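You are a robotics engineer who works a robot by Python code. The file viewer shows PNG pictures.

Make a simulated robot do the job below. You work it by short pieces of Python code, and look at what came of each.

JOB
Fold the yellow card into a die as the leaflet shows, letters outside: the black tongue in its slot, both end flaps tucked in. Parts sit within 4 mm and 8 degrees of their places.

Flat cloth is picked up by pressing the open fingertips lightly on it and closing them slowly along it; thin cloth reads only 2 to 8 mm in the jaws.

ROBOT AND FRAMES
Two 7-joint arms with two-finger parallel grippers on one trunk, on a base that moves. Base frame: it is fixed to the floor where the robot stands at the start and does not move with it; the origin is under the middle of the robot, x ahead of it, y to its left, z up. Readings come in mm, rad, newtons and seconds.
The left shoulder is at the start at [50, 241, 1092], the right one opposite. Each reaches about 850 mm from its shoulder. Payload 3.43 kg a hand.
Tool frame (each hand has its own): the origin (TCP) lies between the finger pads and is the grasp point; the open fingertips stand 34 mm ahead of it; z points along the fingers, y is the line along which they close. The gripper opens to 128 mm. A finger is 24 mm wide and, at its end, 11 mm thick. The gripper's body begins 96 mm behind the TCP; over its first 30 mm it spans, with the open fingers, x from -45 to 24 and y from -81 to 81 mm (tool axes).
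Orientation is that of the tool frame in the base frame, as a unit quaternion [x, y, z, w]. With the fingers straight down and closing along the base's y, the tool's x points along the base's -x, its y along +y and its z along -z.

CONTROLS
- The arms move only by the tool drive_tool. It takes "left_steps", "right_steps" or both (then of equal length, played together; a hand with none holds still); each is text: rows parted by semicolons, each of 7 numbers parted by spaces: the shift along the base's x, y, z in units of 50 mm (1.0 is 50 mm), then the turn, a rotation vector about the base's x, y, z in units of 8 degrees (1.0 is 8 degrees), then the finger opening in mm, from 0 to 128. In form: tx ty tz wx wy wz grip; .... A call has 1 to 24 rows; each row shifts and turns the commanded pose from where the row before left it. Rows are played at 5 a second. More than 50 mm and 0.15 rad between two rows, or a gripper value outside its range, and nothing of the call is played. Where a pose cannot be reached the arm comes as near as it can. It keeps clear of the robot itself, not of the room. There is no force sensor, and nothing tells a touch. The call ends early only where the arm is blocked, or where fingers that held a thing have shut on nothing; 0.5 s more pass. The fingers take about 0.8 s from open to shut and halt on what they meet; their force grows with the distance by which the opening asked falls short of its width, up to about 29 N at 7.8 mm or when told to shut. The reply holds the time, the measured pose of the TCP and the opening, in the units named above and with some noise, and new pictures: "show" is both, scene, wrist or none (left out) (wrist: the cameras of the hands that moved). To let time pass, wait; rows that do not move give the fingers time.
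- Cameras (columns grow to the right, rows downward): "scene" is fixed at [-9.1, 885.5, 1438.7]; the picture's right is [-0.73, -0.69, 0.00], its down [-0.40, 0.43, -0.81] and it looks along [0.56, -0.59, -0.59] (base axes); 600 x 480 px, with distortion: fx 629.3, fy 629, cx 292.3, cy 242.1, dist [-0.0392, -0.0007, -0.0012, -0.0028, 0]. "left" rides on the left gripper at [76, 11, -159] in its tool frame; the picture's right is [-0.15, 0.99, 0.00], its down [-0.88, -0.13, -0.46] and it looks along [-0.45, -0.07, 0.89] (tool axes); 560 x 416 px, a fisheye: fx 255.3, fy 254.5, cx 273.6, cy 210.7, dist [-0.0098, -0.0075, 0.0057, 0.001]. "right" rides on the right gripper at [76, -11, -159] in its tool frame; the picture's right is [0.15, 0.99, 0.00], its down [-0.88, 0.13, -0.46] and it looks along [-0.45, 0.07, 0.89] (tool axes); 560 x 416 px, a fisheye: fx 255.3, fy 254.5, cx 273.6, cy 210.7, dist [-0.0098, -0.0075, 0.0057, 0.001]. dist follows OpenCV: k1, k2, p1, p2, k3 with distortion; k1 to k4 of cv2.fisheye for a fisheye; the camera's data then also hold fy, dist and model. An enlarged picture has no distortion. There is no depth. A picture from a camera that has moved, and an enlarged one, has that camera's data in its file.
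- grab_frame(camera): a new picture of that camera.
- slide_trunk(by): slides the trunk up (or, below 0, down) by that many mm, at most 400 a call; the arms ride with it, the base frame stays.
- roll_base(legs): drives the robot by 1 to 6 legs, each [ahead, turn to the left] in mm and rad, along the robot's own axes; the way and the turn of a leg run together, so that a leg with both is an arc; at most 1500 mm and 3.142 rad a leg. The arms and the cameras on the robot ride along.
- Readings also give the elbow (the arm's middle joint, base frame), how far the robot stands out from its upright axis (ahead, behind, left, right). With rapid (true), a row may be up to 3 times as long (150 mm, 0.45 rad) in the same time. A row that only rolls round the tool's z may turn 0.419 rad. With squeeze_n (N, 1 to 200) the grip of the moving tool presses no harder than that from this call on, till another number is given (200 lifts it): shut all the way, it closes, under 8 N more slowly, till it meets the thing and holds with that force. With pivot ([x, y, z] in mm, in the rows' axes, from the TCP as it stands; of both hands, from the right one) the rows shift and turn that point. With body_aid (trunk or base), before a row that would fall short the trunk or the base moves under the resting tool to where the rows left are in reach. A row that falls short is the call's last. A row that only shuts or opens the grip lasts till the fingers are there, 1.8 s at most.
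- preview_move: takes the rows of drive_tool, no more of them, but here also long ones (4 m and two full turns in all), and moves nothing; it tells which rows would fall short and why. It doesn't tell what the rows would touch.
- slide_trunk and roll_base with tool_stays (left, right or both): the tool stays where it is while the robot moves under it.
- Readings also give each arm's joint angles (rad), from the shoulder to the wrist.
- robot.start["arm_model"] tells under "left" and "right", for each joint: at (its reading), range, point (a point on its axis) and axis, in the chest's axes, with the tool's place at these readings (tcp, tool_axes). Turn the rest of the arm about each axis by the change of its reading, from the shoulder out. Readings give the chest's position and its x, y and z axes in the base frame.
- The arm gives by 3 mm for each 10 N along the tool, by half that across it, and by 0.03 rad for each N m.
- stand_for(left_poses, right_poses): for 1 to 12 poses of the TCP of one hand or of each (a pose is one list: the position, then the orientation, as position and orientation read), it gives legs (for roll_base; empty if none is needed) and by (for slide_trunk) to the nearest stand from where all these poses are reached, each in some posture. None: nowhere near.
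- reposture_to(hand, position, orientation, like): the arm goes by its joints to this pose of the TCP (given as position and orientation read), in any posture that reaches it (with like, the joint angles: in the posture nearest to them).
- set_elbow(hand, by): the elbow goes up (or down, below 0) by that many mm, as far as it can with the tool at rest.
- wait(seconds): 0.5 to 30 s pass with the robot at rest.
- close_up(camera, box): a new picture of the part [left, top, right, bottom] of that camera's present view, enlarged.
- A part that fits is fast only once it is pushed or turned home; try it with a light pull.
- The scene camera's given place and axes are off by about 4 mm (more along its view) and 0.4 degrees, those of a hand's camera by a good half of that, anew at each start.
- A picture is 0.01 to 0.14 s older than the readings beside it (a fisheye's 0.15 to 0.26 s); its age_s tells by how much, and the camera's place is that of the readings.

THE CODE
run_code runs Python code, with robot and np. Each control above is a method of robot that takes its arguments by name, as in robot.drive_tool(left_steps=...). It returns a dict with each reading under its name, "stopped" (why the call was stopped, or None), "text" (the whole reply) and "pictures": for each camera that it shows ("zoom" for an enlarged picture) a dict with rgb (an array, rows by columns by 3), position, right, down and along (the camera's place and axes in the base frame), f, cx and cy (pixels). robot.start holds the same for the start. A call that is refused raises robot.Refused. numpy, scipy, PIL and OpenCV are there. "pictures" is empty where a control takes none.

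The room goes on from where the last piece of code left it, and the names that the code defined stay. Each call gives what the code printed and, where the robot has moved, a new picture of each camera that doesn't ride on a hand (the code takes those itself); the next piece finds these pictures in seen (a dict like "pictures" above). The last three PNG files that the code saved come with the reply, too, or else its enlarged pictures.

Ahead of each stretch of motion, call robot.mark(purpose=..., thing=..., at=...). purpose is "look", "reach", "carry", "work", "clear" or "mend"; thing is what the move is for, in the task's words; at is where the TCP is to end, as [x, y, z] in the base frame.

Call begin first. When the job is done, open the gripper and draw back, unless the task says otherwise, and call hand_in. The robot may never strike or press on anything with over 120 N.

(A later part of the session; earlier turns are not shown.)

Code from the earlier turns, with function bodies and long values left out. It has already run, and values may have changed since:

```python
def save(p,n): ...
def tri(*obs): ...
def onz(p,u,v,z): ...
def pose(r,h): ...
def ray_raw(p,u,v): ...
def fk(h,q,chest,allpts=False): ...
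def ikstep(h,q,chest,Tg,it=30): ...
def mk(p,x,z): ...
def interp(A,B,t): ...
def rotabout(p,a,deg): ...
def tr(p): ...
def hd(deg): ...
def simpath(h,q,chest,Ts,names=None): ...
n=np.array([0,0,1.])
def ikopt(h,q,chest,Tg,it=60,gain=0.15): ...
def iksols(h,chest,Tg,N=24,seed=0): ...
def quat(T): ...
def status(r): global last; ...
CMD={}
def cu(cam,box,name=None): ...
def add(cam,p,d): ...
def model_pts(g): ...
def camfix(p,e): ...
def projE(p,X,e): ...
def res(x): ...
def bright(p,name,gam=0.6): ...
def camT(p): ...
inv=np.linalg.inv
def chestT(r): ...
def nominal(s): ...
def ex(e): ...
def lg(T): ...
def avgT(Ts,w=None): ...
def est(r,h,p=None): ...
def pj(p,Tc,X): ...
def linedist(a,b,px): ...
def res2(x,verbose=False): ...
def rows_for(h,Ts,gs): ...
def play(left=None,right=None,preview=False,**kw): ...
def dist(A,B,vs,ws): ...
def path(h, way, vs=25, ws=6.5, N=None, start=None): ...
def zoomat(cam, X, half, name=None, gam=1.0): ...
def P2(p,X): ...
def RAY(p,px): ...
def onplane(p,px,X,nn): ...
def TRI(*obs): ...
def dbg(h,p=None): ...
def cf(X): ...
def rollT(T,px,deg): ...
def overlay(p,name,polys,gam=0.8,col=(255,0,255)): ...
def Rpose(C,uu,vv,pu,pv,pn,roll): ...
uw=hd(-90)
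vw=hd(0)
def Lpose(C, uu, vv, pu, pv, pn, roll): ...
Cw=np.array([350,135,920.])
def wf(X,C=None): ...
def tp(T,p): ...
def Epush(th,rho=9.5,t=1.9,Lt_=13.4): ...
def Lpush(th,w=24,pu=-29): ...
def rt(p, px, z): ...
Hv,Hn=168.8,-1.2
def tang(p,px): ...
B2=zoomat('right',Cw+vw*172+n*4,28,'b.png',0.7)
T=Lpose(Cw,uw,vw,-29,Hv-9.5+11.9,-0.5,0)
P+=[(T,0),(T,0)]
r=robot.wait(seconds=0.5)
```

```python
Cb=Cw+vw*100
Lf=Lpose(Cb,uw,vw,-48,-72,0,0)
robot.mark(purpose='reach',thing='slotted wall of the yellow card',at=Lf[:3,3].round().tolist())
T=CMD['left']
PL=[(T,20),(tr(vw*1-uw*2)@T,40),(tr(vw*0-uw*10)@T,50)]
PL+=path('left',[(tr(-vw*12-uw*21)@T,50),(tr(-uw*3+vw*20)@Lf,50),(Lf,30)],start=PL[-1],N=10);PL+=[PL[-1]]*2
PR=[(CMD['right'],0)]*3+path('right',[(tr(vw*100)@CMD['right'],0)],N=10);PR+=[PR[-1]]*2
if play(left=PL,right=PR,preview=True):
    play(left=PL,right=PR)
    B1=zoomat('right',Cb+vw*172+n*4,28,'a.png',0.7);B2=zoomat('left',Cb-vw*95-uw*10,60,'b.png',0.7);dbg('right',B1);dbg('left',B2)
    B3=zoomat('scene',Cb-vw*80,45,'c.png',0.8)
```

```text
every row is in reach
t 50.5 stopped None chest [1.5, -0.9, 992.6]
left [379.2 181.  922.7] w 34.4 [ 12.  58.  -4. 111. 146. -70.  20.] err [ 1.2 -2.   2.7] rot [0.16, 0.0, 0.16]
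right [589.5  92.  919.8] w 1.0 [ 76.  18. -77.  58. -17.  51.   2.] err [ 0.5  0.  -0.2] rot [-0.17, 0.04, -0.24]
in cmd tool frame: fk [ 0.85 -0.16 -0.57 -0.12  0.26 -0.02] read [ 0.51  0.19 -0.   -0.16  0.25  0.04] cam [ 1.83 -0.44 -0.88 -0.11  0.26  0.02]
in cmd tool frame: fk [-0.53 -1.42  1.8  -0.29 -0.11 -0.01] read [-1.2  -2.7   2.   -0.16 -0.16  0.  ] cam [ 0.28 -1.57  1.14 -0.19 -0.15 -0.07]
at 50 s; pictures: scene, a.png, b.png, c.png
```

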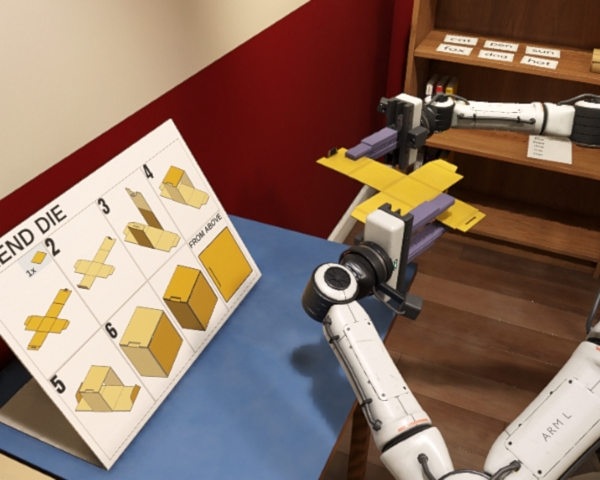

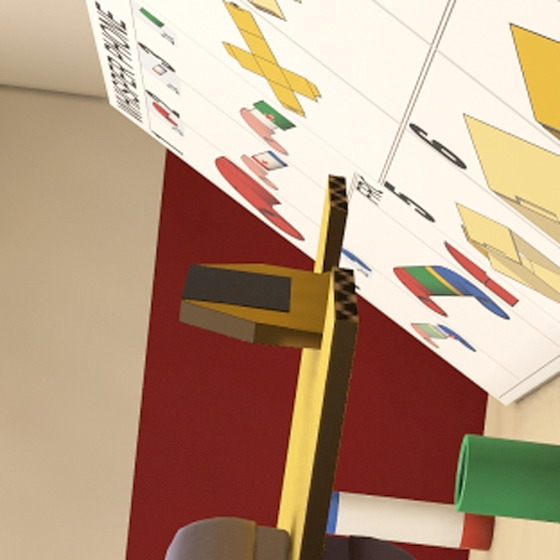

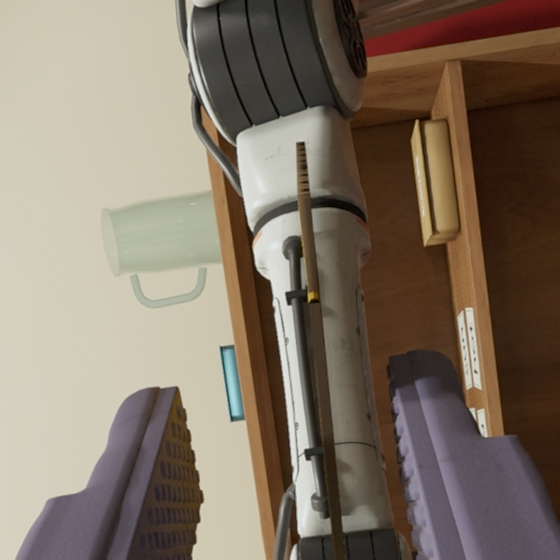

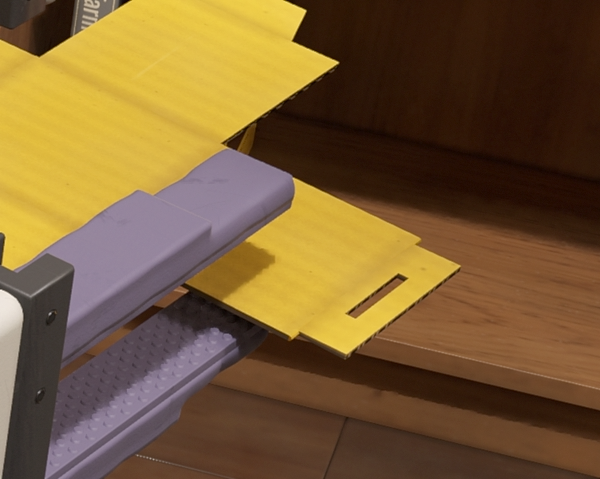

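```python
tang(B1,(179,319))
Ti=inv(B2['T'])
for k,a,b in [('sR',(297,142),(461,266)),('sL',(300,194),(347,354)),('fL',(308,303),(291,336))]:
    X,e=TRI((B2,a),(B3,b));print(k,wf(X,Cb),tp(Ti,X),e)
for pt in [(11.8,-18.2,34),(11.8,-18.2,-60)]: print(P2(B3,tp(B2['T'],pt)))
for k,px in {'s1':(346,314),'s2':(355,318),'s3':(409,277),'s4':(400,273),'sL':(347,354),'sR':(461,266),'fL':(291,336),'fR':(421,239),'BFR':(223,144),'sideRF':(339,63)}.items():
    print(k,wf(onplane(B3,px,Cb-n*6,n),Cb))
```

```text
[ 30.11 -14.16  35.6 ] angle 90.98768597906083 len 13.145742059838263
sR [  31.45 -116.64   -6.21] [45.31  7.7  77.7 ] [0.1, 0.1]
sL [ -30.03 -116.88   -6.49] [45.41  8.23 16.22] [0.27, 0.27]
fL [ -34.58 -101.23   -5.49] [29.75  7.24 11.7 ] [0.05, 0.05]
[[292.81 204.47]]
[[100.79 339.24]]
s1 [ -13.56 -106.1    -6.  ]
s2 [ -13.53 -108.99   -6.  ]
s3 [  15.61 -108.93   -6.  ]
s4 [  15.63 -105.98   -6.  ]
sL [ -30.61 -116.89   -6.  ]
sR [  31.19 -116.66   -6.  ]
fL [ -33.9  -100.95   -6.  ]
fR [  35.79 -100.9    -6.  ]
BFR [ 40.67 -29.78  -6.  ]
sideRF [108.43 -28.62  -6.  ]
at 50 s; pictures: none, as the robot has not moved
```

```python
Tl=B2['T']@tr([0,6.5,-1.0]);Tl[:3,:3]=Lf[:3,:3]
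play(left=[(Tl,18),(Tl,14),(Tl,0),(Tl,0),(Tl,0)],squeeze_n=200)
B2=zoomat('left',Cb-vw*95-uw*10,45,'a.png',0.7);dbg('left',B2)
```

```text
t 51.8 stopped None chest [1.5, -0.9, 992.6]
left [379.3 182.2 915.3] w 1.0 [ 12.  58.  -5. 110. 146. -70.  19.] err [ 0.81 -0.14  0.02] rot [0.16, -0.16, 0.16]
right [589.5  91.9 919.9] w 1.0 [ 76.  18. -76.  58. -17.  51.   2.] err [ 0.5 -0.1 -0.1] rot [-0.0, 0.04, -0.24]
in cmd tool frame: fk [-1.21 -1.08  0.27 -0.16 -0.2  -0.02] read [-0.81 -0.02  0.14 -0.16 -0.16  0.16] cam [-0.21 -0.54  0.29 -0.2  -0.22  0.06]
at 52 s; pictures: scene, a.png
```

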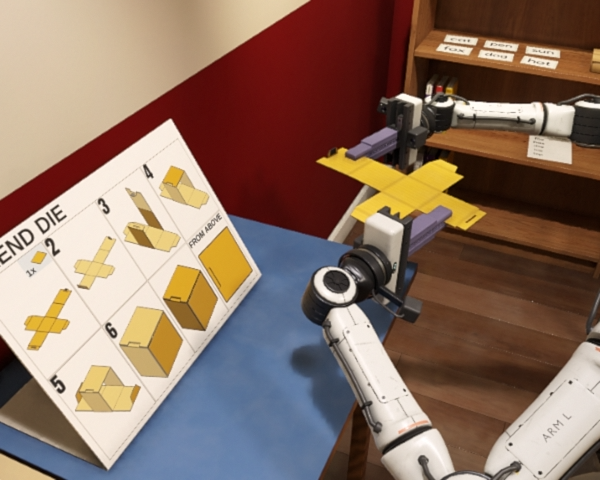

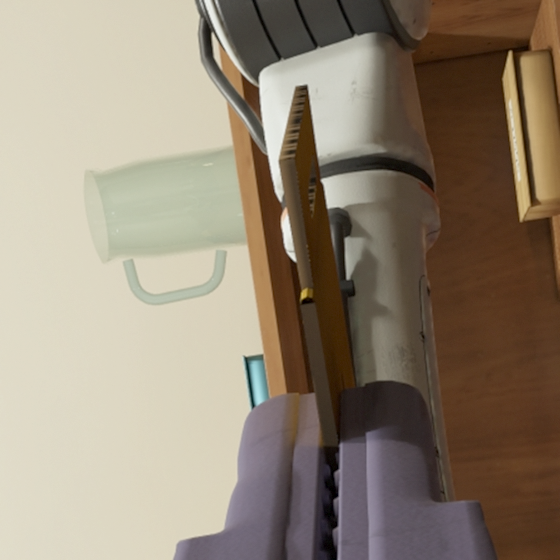

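```python
zl=47.5
print(rt(B2,(279,159),zl-31),rt(B2,(296,86),zl+31),rt(B2,(301,303),zl-35))
Cc=Cb+vw*60-n*4.5
Rf=Rpose(Cc,uw,vw,40,-134,-4,0)
robot.mark(purpose='reach',thing='slot flap',at=Rf[:3,3].round().tolist())
T=CMD['right']
PR=[(T,30),(tr(-n*4)@T,54)]
PR+=path('right',[(Rpose(Cc,uw,vw,44,0,-2,0),54),(Rpose(Cc,uw,vw,43,-60,-1,0),44),(Rf,26)],start=PR[-1],N=11);PR+=[PR[-1]]*2
PL=[(CMD['left'],0)]*3+path('left',[(tr(vw*60)@CMD['left'],0)],N=9);PL+=[PL[-1]]*3
if play(left=PL,right=PR,preview=True):
    play(left=PL,right=PR)
    B1=zoomat('right',Cc-vw*100,55,'a.png',0.7);B2=zoomat('left',Cc-vw*112,45,'b.png',0.7);dbg('right',B1);dbg('left',B2)
    B3=zoomat('scene',Cc-vw*100,40,'c.png',0.8)
```

```text
[46.17 -0.61 16.5 ] [45.98 -0.87 78.5 ] [30.21 -0.56 12.5 ]
every row is in reach
t 55.4 stopped None chest [-0.5, 1.0, 992.0]
left [436.8 182.6 915.7] w 1.0 [ 27.  51. -14.  98. 141. -75.  21.] err [-1.69  0.26  0.42] rot [0.24, 0.08, 0.08]
right [373.9  95.5 910.7] w 25.8 [ 70.  41. -84. 118. -20.  14.   4.] err [-2.1  0.5 -0.8] rot [-0.16, 0.08, -0.24]
in cmd tool frame: fk [-1.14  1.49 -0.25 -0.06  0.17  0.1 ] read [-2.1   0.8   0.5  -0.16  0.24  0.08] cam [ 0.54  1.42 -0.71 -0.1   0.23  0.04]
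in cmd tool frame: fk [ 1.22  0.61  0.18 -0.15 -0.17 -0.07] read [ 1.69 -0.42 -0.26 -0.24 -0.08 -0.08] cam [ 1.92 -1.33 -0.18 -0.26 -0.21  0.02]
at 55 s; pictures: scene, a.png, b.png, c.png
```

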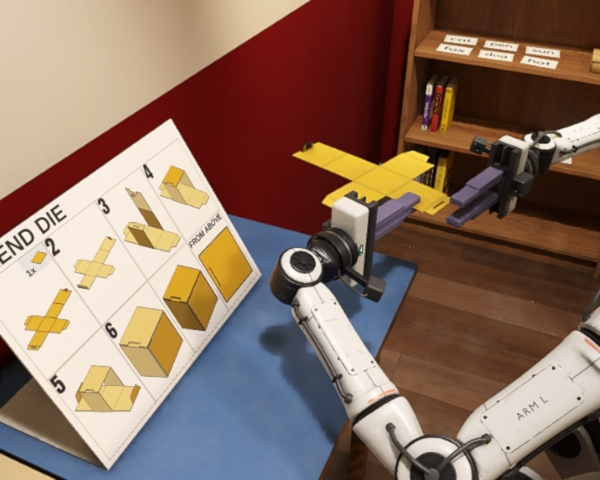

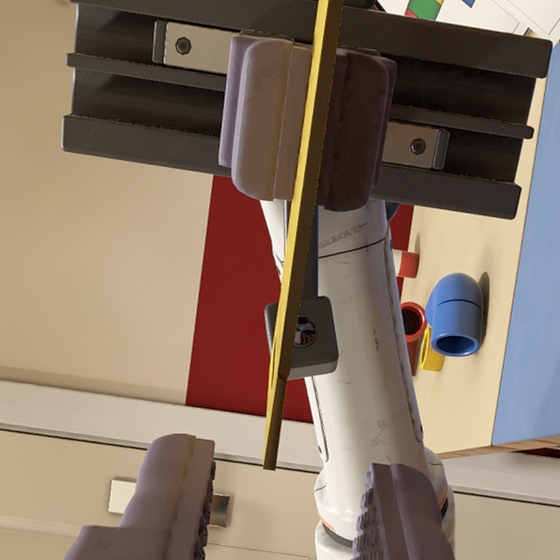

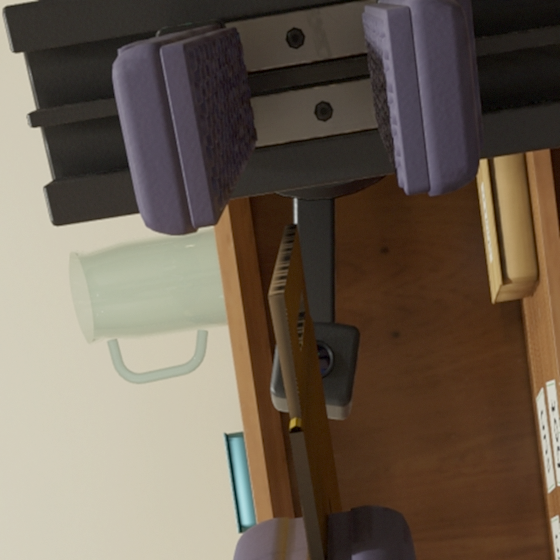

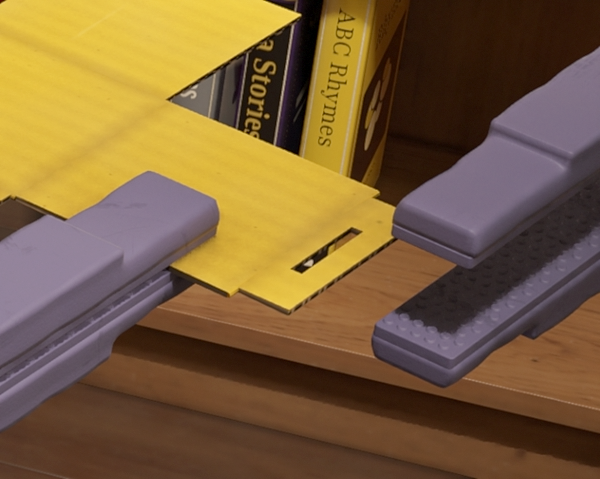

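```python
e0=rt(B2,(216,225),53.5);print(e0,rt(B2,(404,194),53.5),tp(inv(B2['T'])@B1['T'],(11.8,-13.9,34)))
print(rt(B1,(264,468),40-31))
# flap frame: e outward from the crease, b up from the inner face (upper finger's lower inner edge)
eb0=np.array([e0[0]-30.3,-(e0[1]+1.0)-0.85]);print(eb0)
Rf0=CMD['right'].copy()
def Reb(e,b,w=26,du=-8):
    return (tr(-vw*(e-eb0[0])+n*((b-w/2)-(eb0[1]-13))+uw*du)@Rf0,w)
def arc(th,rho=11,t=1.8):
    a=np.radians(th);return rho*np.cos(a)+t*np.sin(a)-0.85*np.sin(a),rho*np.sin(a)-t*np.cos(a)-0.85*(1-np.cos(a))
robot.mark(purpose='work',thing='crease the slot flap',at=Reb(-11,2,0)[0][:3,3].round().tolist())
P=[Reb(21,2,du=-2),Reb(21,-10,du=-5),Reb(20,-18,du=-7),Reb(13,-19),Reb(8,-15),Reb(8,-8),Reb(7.5,-1),Reb(6.5,5),Reb(4,9)]+[Reb(*arc(a)) for a in (92,108,122,122)]
if play(right=P,preview=True):
    play(right=P)
    B1=zoomat('right',Cc-vw*100,35,'a.png',0.7);B2=zoomat('left',Cc-vw*102+n*4,35,'b.png',0.7);dbg('right',B1);dbg('left',B2)
```

```text
[50.55 -9.3  53.5 ] [50.74 17.99 53.5 ] [50.15 -8.75 53.39]
[16.98 -5.25  9.  ]
[20.25  7.45]
every row is in reach
t 58.1 stopped None chest [-0.5, 1.0, 992.0]
left [439.  183.5 915.1] w 1.0 [ 27.  51. -14.  98. 141. -75.  21.] err [ 0.51  1.16 -0.18] rot [0.16, 0.16, 0.49]
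right [399.2 103.2 912.9] w 25.7 [ 71.  38. -83. 112. -20.  17.   5.] err [-2.08  0.2  -0.14] rot [0.0, -0.08, 0.24]
in cmd tool frame: fk [-2.44  1.88  0.05 -0.04 -0.19 -0.07] read [-2.08  0.14  0.2  -0.   -0.24 -0.08] cam [-0.64  0.31  0.66 -0.09 -0.17 -0.02]
in cmd tool frame: fk [-0.07  1.28 -0.3  -0.22 -0.49 -0.13] read [-0.51  0.18 -1.16 -0.16 -0.49 -0.16] cam [ 1.19 -0.24 -0.32 -0.06 -0.5  -0.09]
at 58 s; pictures: scene, a.png, b.png
```

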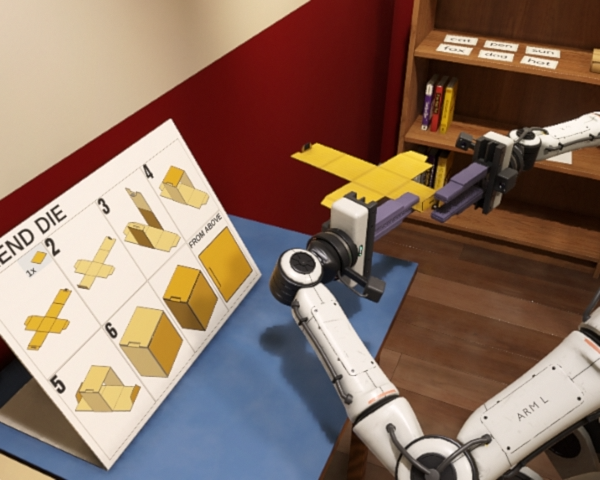

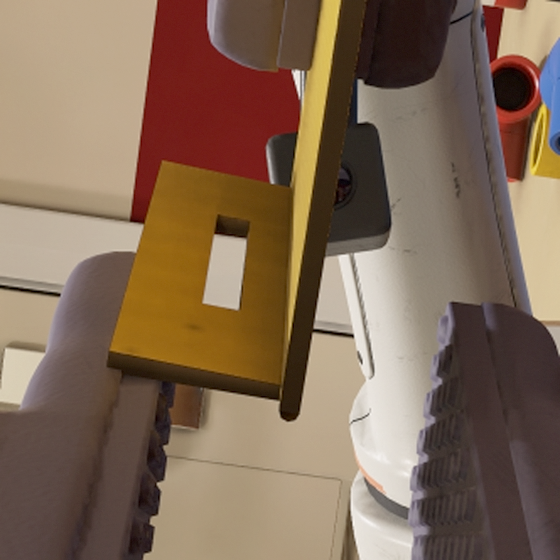

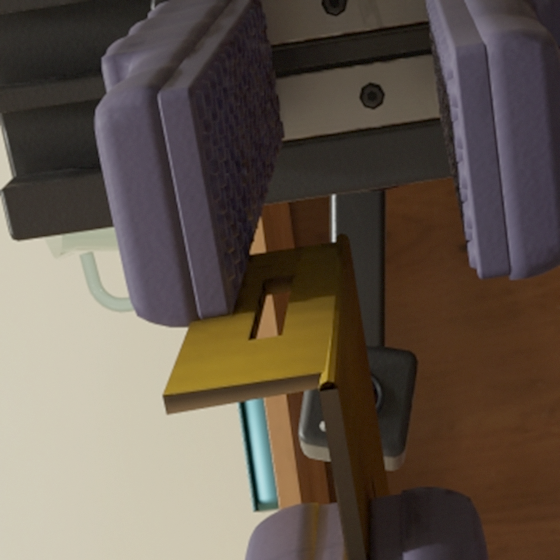

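```python
print('edge',rt(B2,(229,314),45.5),'lower',rt(B2,(480,276),45.5))
print('flap tip in',rt(B2,(166,413),zl-31),'out',rt(B2,(164,396),zl-31),'root in',rt(B2,(320,390),zl-31),'shoulder',rt(B2,(320,390),zl-35),rt(B2,(342,234),zl+35))
print('R cam: tip in',rt(B1,(108,351),33-31),'root',rt(B1,(280,385),33-31),'far tip',rt(B1,(162,160),33+31),rt(B1,(292,186),33+31),'shoulder',rt(B1,(289,419),33-35))
print('slot',rt(B1,(203,303),33-14.4),rt(B1,(241,310),33-14.4),rt(B1,(218,214),33+14.4),rt(B1,(249,220),33+14.4))
print(tp(inv(B2['T'])@B1['T'],(11.8,-13.9,34)))
```

```text
edge [ 31.05 -11.67  45.5 ] lower [31.08 15.92 45.5 ]
flap tip in [ 29.02 -15.94  16.5 ] out [ 30.67 -15.8   16.5 ] root in [29.05 -0.98 16.5 ] shoulder [30.13 -0.67 12.5 ] [30.73 -0.07 82.5 ]
R cam: tip in [ 13.79 -18.5    2.  ] root [12.8  -3.27  2.  ] far tip [ 13.83 -18.38  64.  ] [12.96 -3.14 64.  ] shoulder [11.37 -2.21 -2.  ]
slot [ 13.44 -11.06  18.6 ] [13.27 -7.41 18.6 ] [ 13.48 -11.03  47.4 ] [13.3  -7.64 47.4 ]
[ 27.72 -11.28  45.3 ]
at 58 s; pictures: none, as the robot has not moved
```

```python
P=[Reb(arc(a)[0]-4.5,arc(a)[1],w) for a,w in ((110,24),(125,20),(138,17),(150,14),(150,14),(150,14))]
play(right=P)
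B2=zoomat('left',Cc-vw*100+n*4,35,'b.png',0.7);dbg('right');dbg('left',B2)
```

```text
t 59.4 stopped None chest [-0.5, 1.0, 992.0]
left [437.6 183.5 915. ] w 1.0 [ 27.  51. -14.  98. 141. -75.  21.] err [-0.89  1.16 -0.28] rot [0.32, 0.0, 0.32]
right [409.8 103.6 914.3] w 13.8 [ 71.  37. -82. 110. -20.  19.   5.] err [-0.    0.6  -1.23] rot [0.0, -0.24, 0.24]
in cmd tool frame: fk [-0.87  1.72  0.6   0.03 -0.32 -0.25] read [-0.    1.23  0.6  -0.   -0.24 -0.24] cam 
in cmd tool frame: fk [ 0.59  0.92 -0.07 -0.27 -0.34  0.08] read [ 0.89  0.28 -1.16 -0.32 -0.32  0.  ] cam [ 1.47  0.29 -0.54 -0.31 -0.26 -0.03]
at 59 s; pictures: scene, b.png
```

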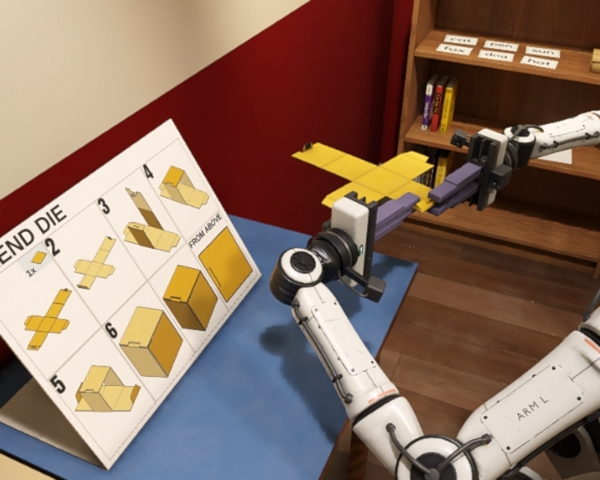

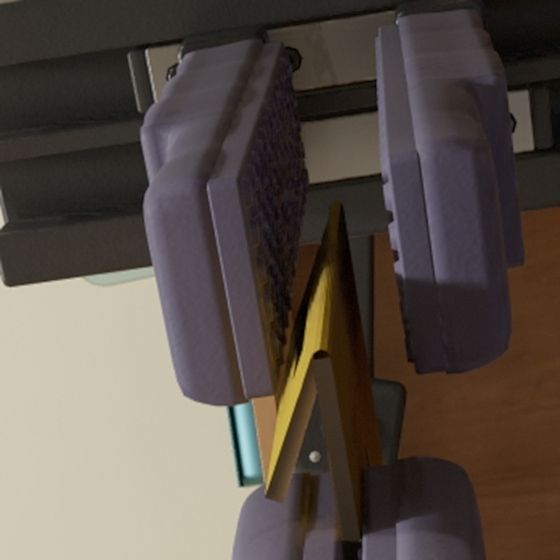

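```python
a=rt(B2,(272,393),45.5);b=rt(B2,(416,373),45.5);print(a,b,rt(B2,(280,500),zl-31))
yc=(a[1]+b[1])/2
T=tr(n*(yc+0.7)+vw*1.5)@CMD['right']
play(right=[(T,0),(T,0),(T,0),(T,0)],squeeze_n=10)
B2=zoomat('left',Cc-vw*100+n*4,35,'a.png',0.7)
play(right=[(T,20),(tr(n*3+uw*3)@T,44),(tr(n*3+uw*6)@T,52),(tr(n*3+uw*6)@T,52)],squeeze_n=200)
B2=zoomat('left',Cc-vw*100+n*4,35,'b.png',0.7)
B3=zoomat('scene',Cc+vw*60,75,'c.png',0.8)
```

```text
[18.12 -8.3  45.5 ] [18.    7.85 45.5 ] [15.66 -6.41 16.5 ]
t 60.3 stopped None chest [-0.4, 1.0, 992.0]
left [437.4 183.4 914.6] w 1.0 [ 27.  51. -14.  98. 141. -75.  21.] err [-1.09  1.06 -0.68] rot [0.32, 0.08, 0.24]
right [410.6 103.4 914.8] w 3.1 [ 71.  37. -82. 109. -20.  19.   5.] err [-0.7   0.4  -1.21] rot [0.16, -0.08, -0.24]
t 61.7 stopped None chest [-0.5, 1.0, 992.0]
left [437.3 183.7 915.2] w 1.0 [ 27.  51. -14.  98. 141. -75.  21.] err [-1.19  1.36 -0.08] rot [0.16, 0.0, 0.16]
right [412.3  98.8 918.7] w 51.4 [ 72.  38. -82. 110. -19.  19.   5.] err [ 1.    1.8  -0.31] rot [-0.16, 0.16, -0.16]
at 62 s; pictures: scene, a.png, b.png, c.png
```

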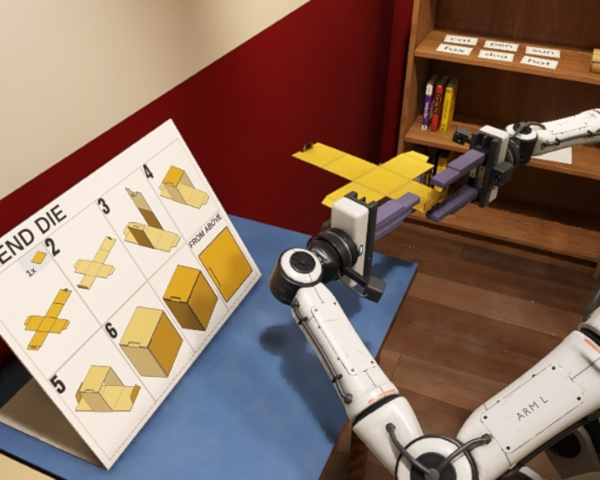

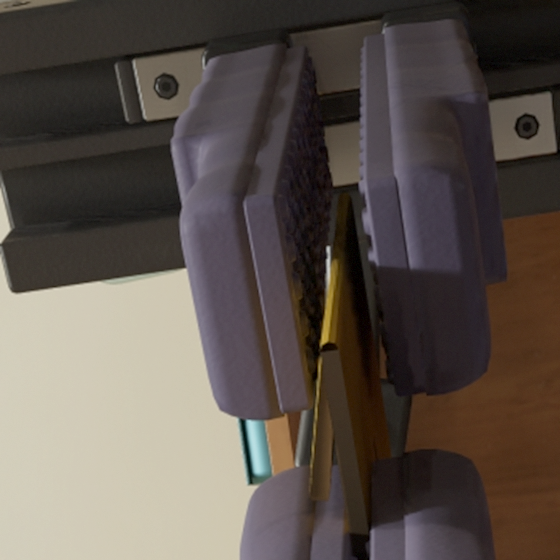

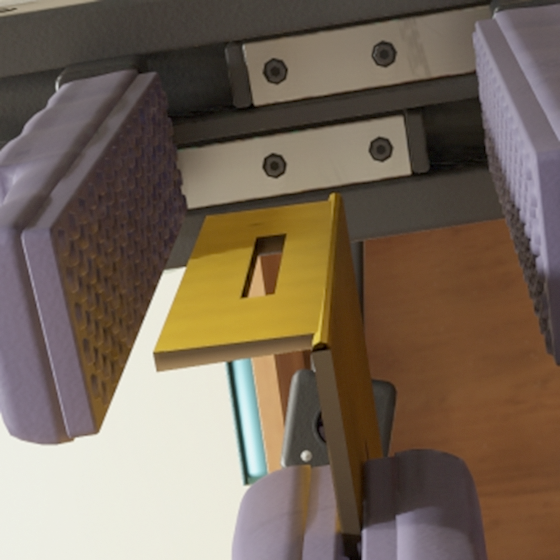

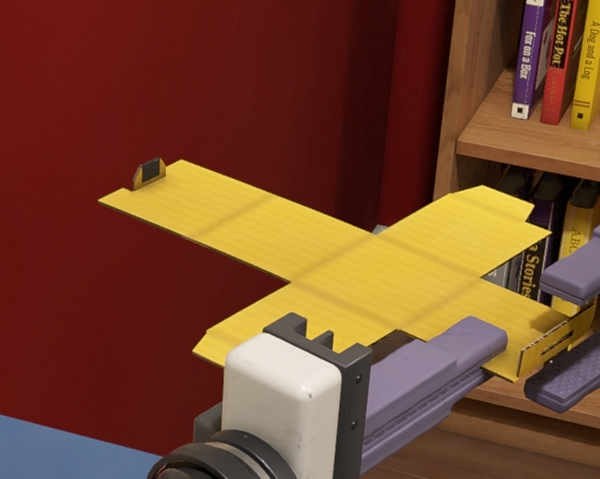

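```python
print('flap tip in',rt(B2,(157,370),zl-31),'out',rt(B2,(154,352),zl-31),'root in',rt(B2,(312,351),zl-31))
for k,px,uu_ in [('endL',(98,200),-35),('endR',(181,160),35),('BBL',(290,280),-35),('BBR',(377,233),35)]:
    print(k,wf(onplane(B3,px,Cc+uw*uu_,uw),Cc))
Cd=Cc-vw*75
Rt=Rpose(Cd,uw,vw,29,144,-3,0)
robot.mark(purpose='reach',thing='lid panel of the yellow card',at=Rt[:3,3].round().tolist())
PR=path('right',[(Rpose(Cd,uw,vw,40,20,2,0),52),(Rpose(Cd,uw,vw,40,100,-1,0),46),(Rt,30)],N=10);PR+=[PR[-1]]*3
PL=path('left',[(tr(-vw*75)@CMD['left'],0)],N=8);PL+=[PL[-1]]*5
play(left=PL,right=PR,preview=True)
```

```text
flap tip in [ 29.37 -15.79  16.5 ] out [ 31.11 -15.72  16.5 ] root in [29.01 -0.96 16.5 ]
endL [-35.   175.11  -5.24]
endR [ 35.   175.76  -5.99]
BBL [-35.    35.75  -0.04]
BBR [35.   33.11  1.04]
every row is in reach
at 62 s; pictures: scene
```

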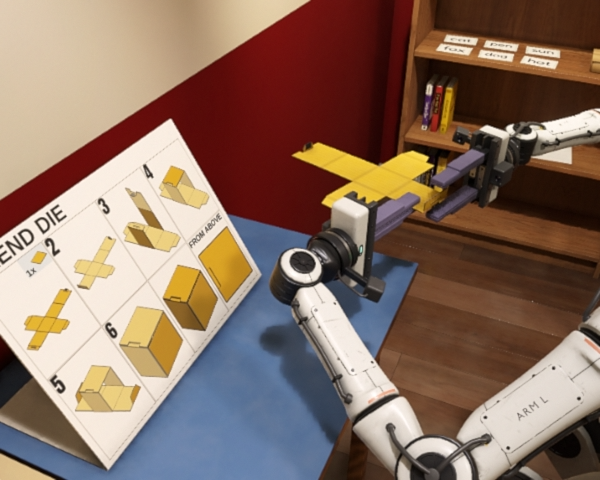

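```python
Rt=Rpose(Cd,uw,vw,36,143,-5,0)
robot.mark(purpose='reach',thing='lid panel of the yellow card',at=Rt[:3,3].round().tolist())
PR=path('right',[(Rpose(Cd,uw,vw,40,20,2,0),52),(Rpose(Cd,uw,vw,39,100,-2,0),44),(Rt,24)],N=10);PR+=[PR[-1]]*3
if play(left=PL,right=PR,preview=True):
    play(left=PL,right=PR)
    B1=zoomat('right',Cd+vw*165,45,'a.png',0.7);dbg('right',B1);dbg('left')
    B3=zoomat('scene',Cd+vw*130,45,'c.png',0.8)
```

```text
every row is in reach
t 64.6 stopped None chest [-0.5, 1.0, 992.0]
left [362.6 181.7 914.9] w 1.0 [  7.  58.  -1. 113. 146. -70.  19.] err [-0.89 -0.64 -0.38] rot [0.16, 0.0, -0.32]
right [580.7  99.  909.9] w 24.4 [ 74.  18. -76.  61. -17.  49.   0.] err [ 2.7  0.  -0.6] rot [0.16, 0.16, -0.0]
in cmd tool frame: fk [ 2.32  2.35 -1.41 -0.02  0.05  0.13] read [ 2.7   0.6  -0.    0.16  0.    0.16] cam [ 2.41  0.64 -0.32  0.11  0.12  0.2 ]
in cmd tool frame: fk [-0.07  1.55  0.5  -0.3   0.25 -0.  ] read [ 0.89  0.38  0.64 -0.16  0.32  0.  ] cam
at 65 s; pictures: scene, a.png, c.png
```

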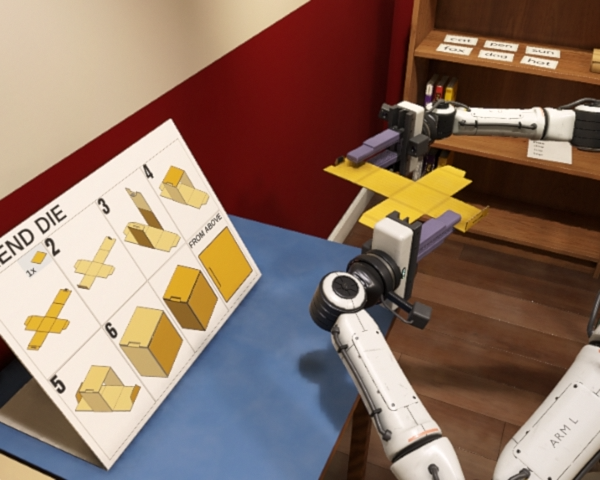

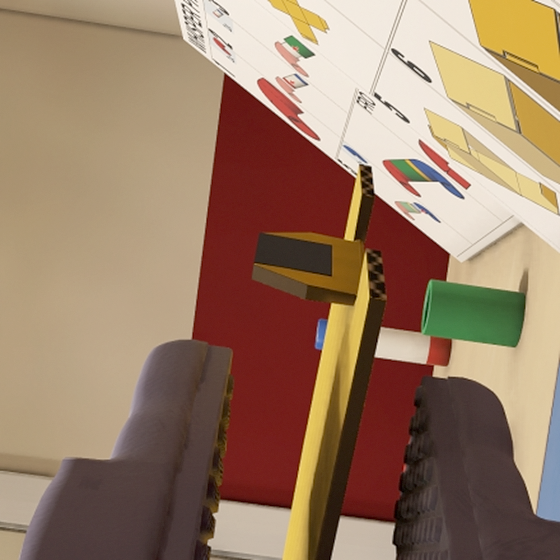

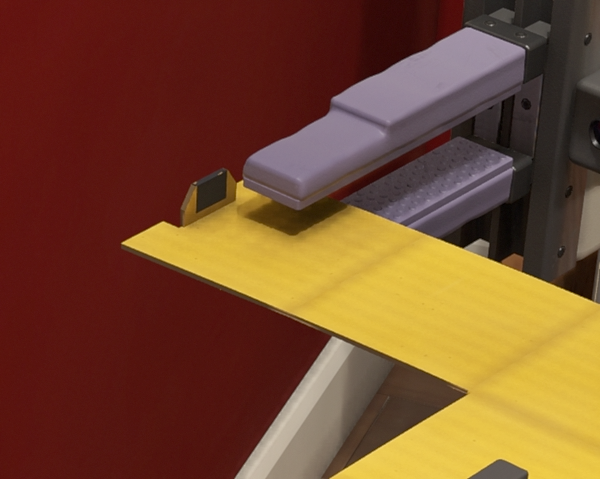

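```python
X,e=TRI((B1,(359,165)),(B3,(121,243)));print(tp(inv(B1['T']),X),e)
print(P2(B3,tp(B1['T'],(11.8,-13.2,34))),P2(B3,tp(B1['T'],(-11.8,-13.2,34))))
for z in (35,36,37,38): print(z,rt(B1,(368,297),z-35),rt(B1,(359,165),z+35),rt(B1,(316,559),z-35),rt(B1,(251,279),z-7.7),rt(B1,(355,305),z-13))
```

```text
[32.27  1.34 67.57] [0.54, 0.54]
[[239.27 190.33]] [[295.45 214.85]]
35 [31.22  1.76  0.  ] [31.36  1.8  70.  ] [-1.34  0.54  0.  ] [ 23.63 -11.63  27.3 ] [23.71  1.73 22.  ]
36 [30.93  1.82  1.  ] [31.17  1.85 71.  ] [-1.82  0.59  1.  ] [ 23.35 -11.65  28.3 ] [23.42  1.79 23.  ]
37 [30.65  1.89  2.  ] [30.97  1.89 72.  ] [-2.31  0.65  2.  ] [ 23.06 -11.67  29.3 ] [23.13  1.85 24.  ]
38 [30.36  1.95  3.  ] [30.77  1.94 73.  ] [-2.8   0.71  3.  ] [ 22.78 -11.68  30.3 ] [22.84  1.91 25.  ]
at 65 s; pictures: none, as the robot has not moved
```

```python
T=CMD['right']@tr([-1.0,1.5,0])
play(right=[(T,14),(T,0),(T,0),(T,0)],squeeze_n=200)
B1=zoomat('right',Cd+vw*168,35,'a.png',0.7)
T0=CMD['left'];T=T0@tr([15.5,0,-2])
robot.mark(purpose='reach',thing='slotted wall, under the slot flap',at=T[:3,3].round().tolist())
play(left=[(T0,13),(interp(T0,T,0.3),13),(interp(T0,T,0.75),13),(T,13),(T,13),(T,13)])
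B2=zoomat('left',tp(T,(12,0,35)),40,'b.png',0.7);dbg('left',B2)
```

```text
t 65.7 stopped None chest [-0.5, 1.0, 992.0]
left [362.6 181.7 914.9] w 1.0 [  7.  58.  -1. 113. 146. -70.  19.] err [-0.89 -0.64 -0.38] rot [0.16, 0.0, -0.32]
right [579.1  97.5 909.6] w 0.9 [ 74.  18. -76.  61. -17.  49.   0.] err [ 2.1 -1.5  0.6] rot [0.16, 0.08, -0.08]
t 67.3 stopped None chest [-0.4, 1.0, 991.9]
left [348.7 184.5 913.8] w 12.8 [  1.  55.   6. 116. 144. -72.  22.] err [ 0.71  0.16 -1.48] rot [0.0, 0.0, -0.0]
right [579.1  97.6 909.6] w 0.9 [ 74.  18. -76.  61. -17.  49.   0.] err [ 2.1 -1.4  0.6] rot [0.16, 0.08, -0.08]
in cmd tool frame: fk [ 0.99  1.04  0.2  -0.1   0.04  0.01] read [-0.71  1.48 -0.16  0.    0.    0.  ] cam [ 1.11  0.07  0.22 -0.1   0.05 -0.09]
at 67 s; pictures: scene, a.png, b.png
```

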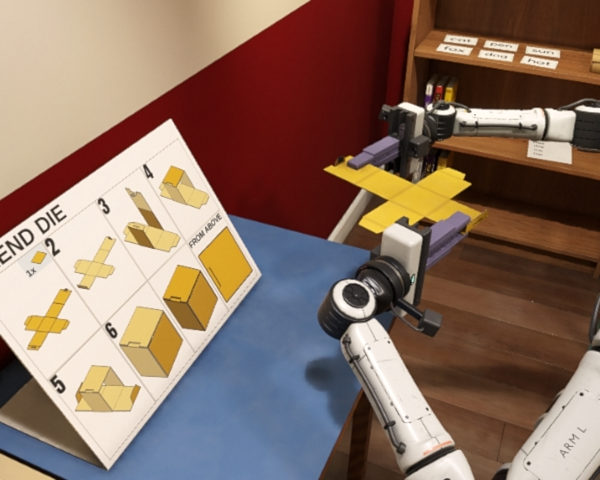

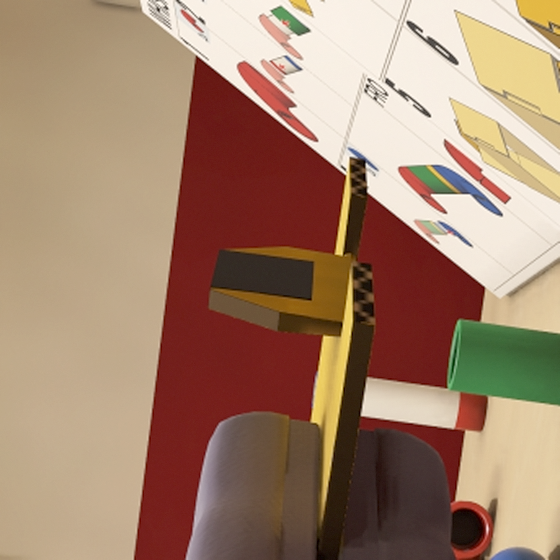

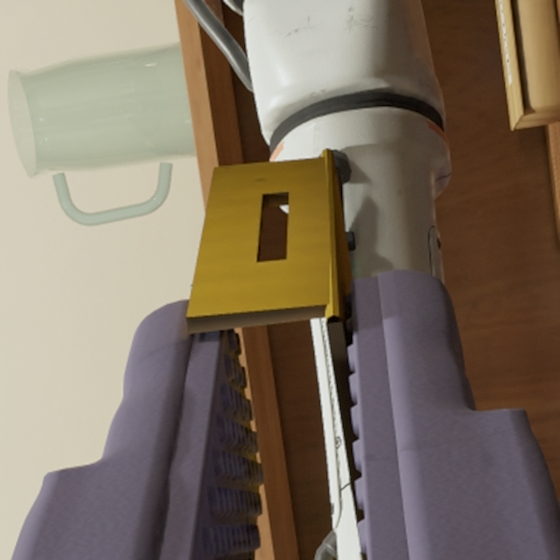

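```python
for z in (48.5,49.5,50.5):
    print(z,'tip in',rt(B2,(188,333),z-31),'tip out',rt(B2,(187,318),z-31),'far tip out',rt(B2,(214,167),z+31),'root in',rt(B2,(325,318),z-31),'slot',rt(B2,(257,262),z-14.5),rt(B2,(262,194),z+14.5),rt(B2,(286,259),z-14.5))
for z in (35,36,37): print(z,rt(B1,(353,322),z-35),rt(B1,(351,157),z+35),rt(B1,(208,309),z-7.7),rt(B1,(341,335),z-13))
```

```text
48.5 tip in [ 13.96 -10.45  17.5 ] tip out [ 15.66 -10.24  17.5 ] far tip out [ 15.79 -10.53  79.5 ] root in [13.46  4.5  17.5 ] slot [15.56 -3.09 34.  ] [15.5  -3.31 63.  ] [15.42  0.3  34.  ]
49.5 tip in [ 13.61 -10.58  18.5 ] tip out [ 15.32 -10.37  18.5 ] far tip out [ 15.54 -10.63  80.5 ] root in [13.11  4.45 18.5 ] slot [15.24 -3.18 35.  ] [15.23 -3.38 64.  ] [15.1   0.24 35.  ]
50.5 tip in [ 13.26 -10.71  19.5 ] tip out [ 14.98 -10.5   19.5 ] far tip out [ 15.29 -10.73  81.5 ] root in [12.75  4.41 19.5 ] slot [14.93 -3.26 36.  ] [14.96 -3.45 65.  ] [14.79  0.17 36.  ]
35 [32.61 -1.06  0.  ] [32.83 -0.89 70.  ] [ 24.32 -14.2   27.3 ] [25.11 -0.99 22.  ]
36 [32.34 -1.01  1.  ] [32.64 -0.85 71.  ] [ 24.04 -14.23  28.3 ] [24.83 -0.95 23.  ]
37 [32.06 -0.97  2.  ] [32.45 -0.82 72.  ] [ 23.76 -14.26  29.3 ] [24.55 -0.9  24.  ]
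at 67 s; pictures: none, as the robot has not moved
```

```python
T=CMD['left']@tr([0.8,0.5,0])
play(left=[(T,0),(T,0),(T,0)])
B2=zoomat('left',tp(T,(12,0,35)),32,'a.png',0.7);dbg('left',B2);dbg('right')
B3=zoomat('scene',Cd+vw*30,70,'c.png',0.8)
```

```text
t 68.3 stopped None chest [-0.5, 1.0, 991.9]
left [348.6 184.4 913.9] w 0.8 [  1.  55.   6. 116. 144. -72.  22.] err [ 1.41  0.06 -0.88] rot [0.0, 0.0, -0.0]
right [579.   97.5 909.7] w 0.9 [ 74.  18. -76.  61. -17.  49.   0.] err [ 2.  -1.5  0.7] rot [0.16, 0.08, -0.08]
in cmd tool frame: fk [-0.33  1.01 -0.11 -0.09 -0.02 -0.1 ] read [-1.41  0.88 -0.06  0.    0.    0.  ] cam [ 0.37 -0.46  0.25 -0.08  0.07 -0.1 ]
in cmd tool frame: fk [1.47 1.4  0.12 0.06 0.01 0.13] read [ 2.   -0.7  -1.5   0.16  0.08  0.08] cam
at 68 s; pictures: scene, a.png, c.png
```

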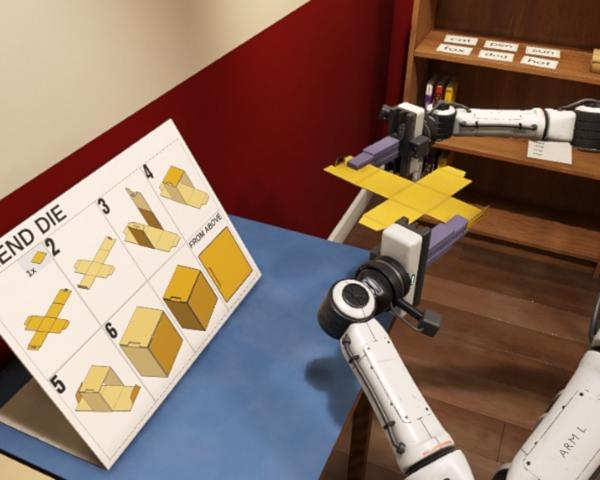

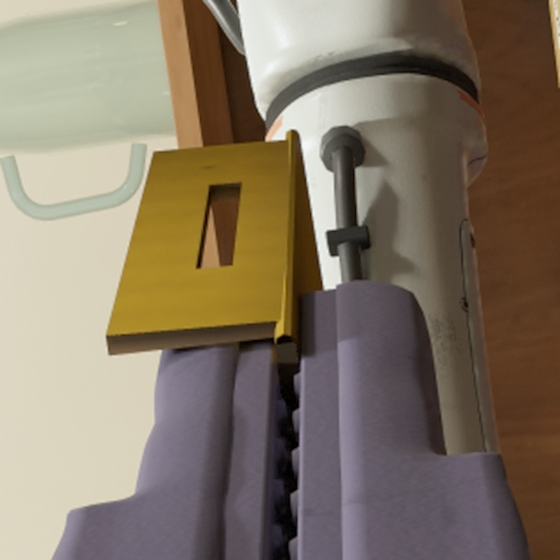

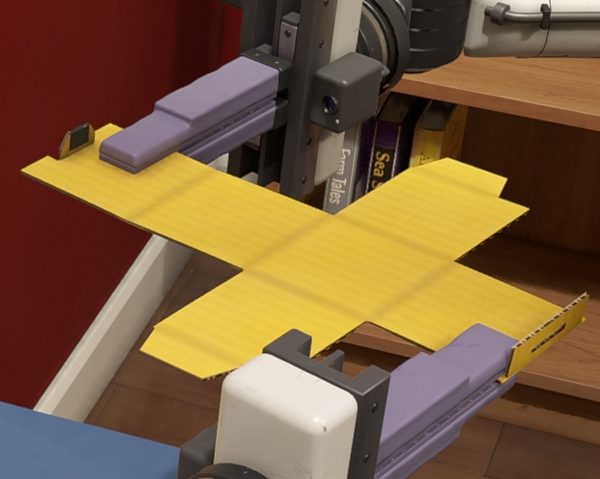

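```python
z=49.5
print('tip in',rt(B2,(109,355),z-31),'tip out',rt(B2,(107,336),z-31),'far tip out',rt(B2,(153,151),z+31),'root in',rt(B2,(276,338),z-31),'slot',rt(B2,(196,268),z-14.5),rt(B2,(210,185),z+14.5),rt(B2,(233,265),z-14.5),rt(B2,(242,183),z+14.5))
def cfg(b,g_,t,ph,C):
    C=np.array(C,float)
    def d(a): a=np.radians(a);return vw*np.cos(a)+n*np.sin(a)
    df=-d(ph-b);Tl=mk(C-35*d(ph)+54.7*df-49.5*uw,df,uw)
    dt=d(ph+g_+t);Tr=mk(C+35*d(ph)+70*d(ph+g_)+37.5*dt+35.8*uw,dt,-uw)
    return Tl,Tr
def cfgpath(keys,N):
    K=np.array([np.r_[k[:4],k[4]] for k in keys]);fine=[]
    for a,b in zip(K,K[1:]):
        for t in np.linspace(0,1,21)[1:]:
            k=a*(1-t)+b*t;fine.append(cfg(*k[:4],k[4:]))
    pts=[(CMD['left'],CMD['right'])]+fine
    L=np.r_[0,np.cumsum([max(dist(a[0],b[0],30,8),dist(a[1],b[1],30,8)) for a,b in zip(pts,pts[1:])])]
    PL=[];PR=[]
    for i in range(1,N+1):
        t=i/N;s=(t-0.1*np.sin(2*np.pi*t)/(2*np.pi))*L[-1]
        k=min(np.searchsorted(L,s,side='right')-1,len(pts)-2);f=min(1,(s-L[k])/(L[k+1]-L[k]))
        PL.append((interp(pts[k][0],pts[k+1][0],f),0));PR.append((interp(pts[k][1],pts[k+1][1],f),0))
    print('len',L[-1]);return PL,PR
K0=(0,-4,4,0,[436,134.8,914]);K1=(72,88,6,-12,[462,134.8,900]);K2=(72,86,146,-40,[462,134.8,900]);K3=(76,76,84,-8,[470,134.8,900]);K4=(104.5,73.5,92,14.5,[475,134.8,900])
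PL,PR=cfgpath([K0,K1],13)
robot.mark(purpose='work',thing='fold up both walls of the yellow card',at=PR[-1][0][:3,3].round().tolist())
for ka,kb in((K1,K2),(K3,K4)):
  for t in np.linspace(0,1,9):
    k=np.r_[ka[:4],ka[4]]*(1-t)+np.r_[kb[:4],kb[4]]*t;Tl,Tr=cfg(*k[:4],k[4:]);print(tp(inv(Tl)@Tr,(25,-14.2,35.5)),tp(inv(Tl)@Tr,(32.5,0,35.5)))
if play(left=PL,right=PR,preview=True):
    play(left=PL,right=PR)
    B3=zoomat('scene',np.array(K1[4])+n*50,70,'c.png',0.8)
    B2=zoomat('left',np.array(K1[4])+n*70,90,'a.png',0.7)
```

```text
tip in [ 13.85 -15.78  18.5 ] tip out [ 15.63 -15.6   18.5 ] far tip out [ 15.74 -15.93  80.5 ] root in [13.23 -0.8  18.5 ] slot [15.47 -8.5  35.  ] [15.34 -8.56 64.  ] [15.24 -4.95 35.  ] [15.05 -5.1  64.  ]
len 10.499999999999998
[ 53.53 -91.86  49.8 ] [  57.37 -107.45   49.8 ]
[ 50.94 -73.08  49.8 ] [ 59.23 -86.83  49.8 ]
[ 42.8 -55.9  49.8] [ 54.8  -66.57  49.8 ]
[ 29.85 -41.88  49.8 ] [ 44.48 -48.52  49.8 ]
[ 13.24 -32.32  49.8 ] [ 29.17 -34.32  49.8 ]
[ -5.56 -28.09  49.8 ] [ 10.25 -25.28  49.8 ]
[-24.86 -29.61  49.8 ] [-10.59 -22.23  49.8 ]
[-42.92 -36.76  49.8 ] [-31.49 -25.48  49.8 ]
[-58.15 -48.92  49.8 ] [-50.57 -34.76  49.8 ]
[ 13.35 -41.03  49.8 ] [ 29.32 -42.75  49.8 ]
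[ 14.87 -36.84  49.8 ] [ 30.92 -37.37  49.8 ]
[ 16.14 -32.63  49.8 ] [ 32.19 -31.97  49.8 ]
[ 17.15 -28.41  49.8 ] [ 33.1  -26.56  49.8 ]
[ 17.91 -24.2   49.8 ] [ 33.69 -21.18  49.8 ]
[ 18.43 -20.01  49.8 ] [ 33.94 -15.83  49.8 ]
[ 18.71 -15.86  49.8 ] [ 33.86 -10.54  49.8 ]
[ 18.76 -11.75  49.8 ] [33.48 -5.33 49.8 ]
[18.58 -7.71 49.8 ] [32.78 -0.21 49.8 ]
every row is in reach
t 71.5 stopped None chest [-0.7, 1.0, 992.4]
left [421.6 185.6 961.2] w 0.8 [ 30.  57. -15. 102. 147. -72. 108.] err [-0.45  1.3  -0.48] rot [0.06, -0.02, -0.05]
right [518.6 100.4 995.4] w 0.9 [ 73.  25. -64.  84. -38.  40. -56.] err [ 0.21  1.4  -2.38] rot [-0.05, -0.14, 0.06]
at 71 s; pictures: scene, c.png, a.png
```

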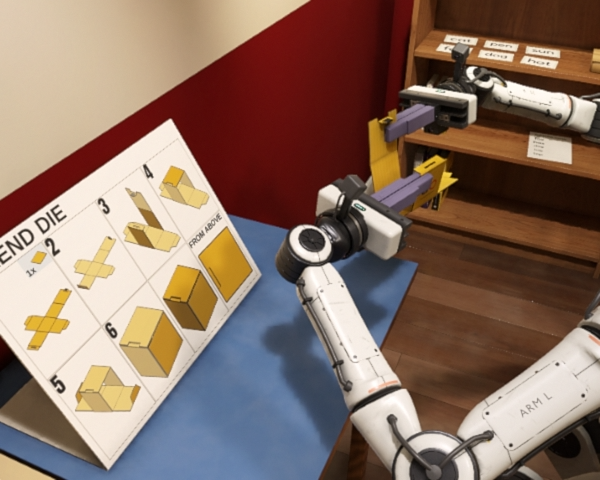

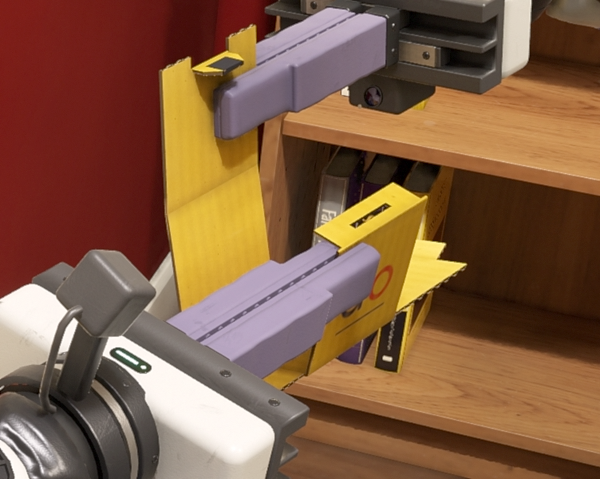

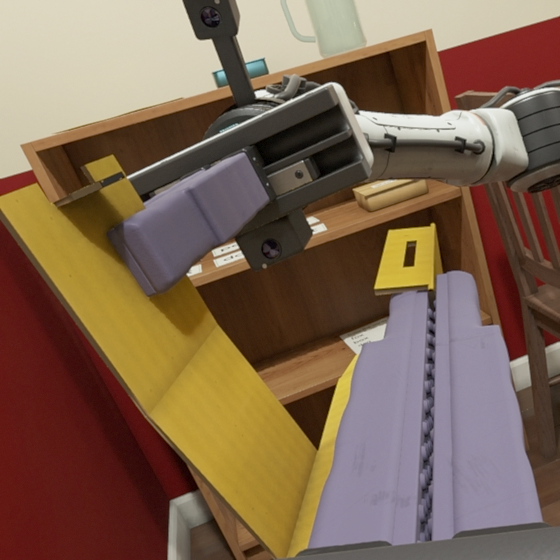

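```python
def card(Tb,b,g_,t,fl=88,tg=92,sR=0,sL=0,kR=0,kL=0):
    # Tb: base frame with columns u, v, n
    X=[1,0,0];Y=[0,1,0];out={}
    def poly(T,pts): return np.array([tp(Tb@T,(a,b_,0)) for a,b_ in pts])
    I=np.eye(4);out['base']=poly(I,[(35,35),(35,-35),(-35,-35),(-35,35)])
    TF=rotabout([0,-35,0],X,-b);out['F']=poly(TF,[(35,-35),(35,-103.1),(-35,-103.1),(-35,-35)])
    Tf=TF@rotabout([0,-103.1,0],X,-fl);out['flap']=poly(Tf,[(31,-103.1),(31,-118.8),(-31,-118.8),(-31,-103.1)])
    TB=rotabout([0,35,0],X,g_);out['B']=poly(TB,[(35,35),(35,105),(-35,105),(-35,35)])
    TT=TB@rotabout([0,105,0],X,t);out['top']=poly(TT,[(35,105),(35,175),(-35,175),(-35,105)])
    out['tongue']=poly(TT@rotabout([0,168.4,0],X,tg),[(13,168.4),(13,175.3),(7.7,182.5),(-7.7,182.5),(-13,175.3),(-13,168.4)])
    for s,a,k,nm in((1,sR,kR,'R'),(-1,sL,kL,'L')):
        TS=rotabout([35*s,0,0],Y,-s*a);out['side'+nm]=poly(TS,[(35*s,34),(103*s,34),(103*s,-34),(35*s,-34)])
        out['tuck'+nm]=poly(TS@rotabout([103*s,0,0],Y,-s*k),[(103*s,32.4),(122.7*s,25.4),(122.7*s,-9.1),(103*s,-16.4)])
    return out
def state_from_hands(Tl,Tr):
    A=tp(Tl,(-54.0,0,49.5));H=tp(Tr,(-37.5,0,35.5));d=H-A;L=np.hypot(d@vw,d@n);a=np.degrees(np.arctan2(d@n,d@vw));h=np.degrees(np.arccos(L/140))
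    ph=a-h;g_=2*h;b=ph+np.degrees(np.arctan2(Tl[:3,0]@n,-Tl[:3,0]@vw));t=np.degrees(np.arctan2(Tr[:3,0]@n,Tr[:3,0]@vw))%360-ph-g_
    vv=vw*np.cos(np.radians(ph))+n*np.sin(np.radians(ph));Tb=np.eye(4);Tb[:3,:3]=np.c_[uw,vv,np.cross(uw,vv)];Tb[:3,3]=A+35*vv
    print('b,g,t,ph',np.array([b,g_,t,ph]));return Tb,b,g_,t
st=state_from_hands(B2['T'],est(last,'right'));Mo=card(*st)
overlay(B2,'a.png',Mo.values());overlay(B3,'b.png',Mo.values())
```

```text
b,g,t,ph [ 69.54  89.52   7.18 -14.48]
at 71 s; pictures: a.png, b.png
```

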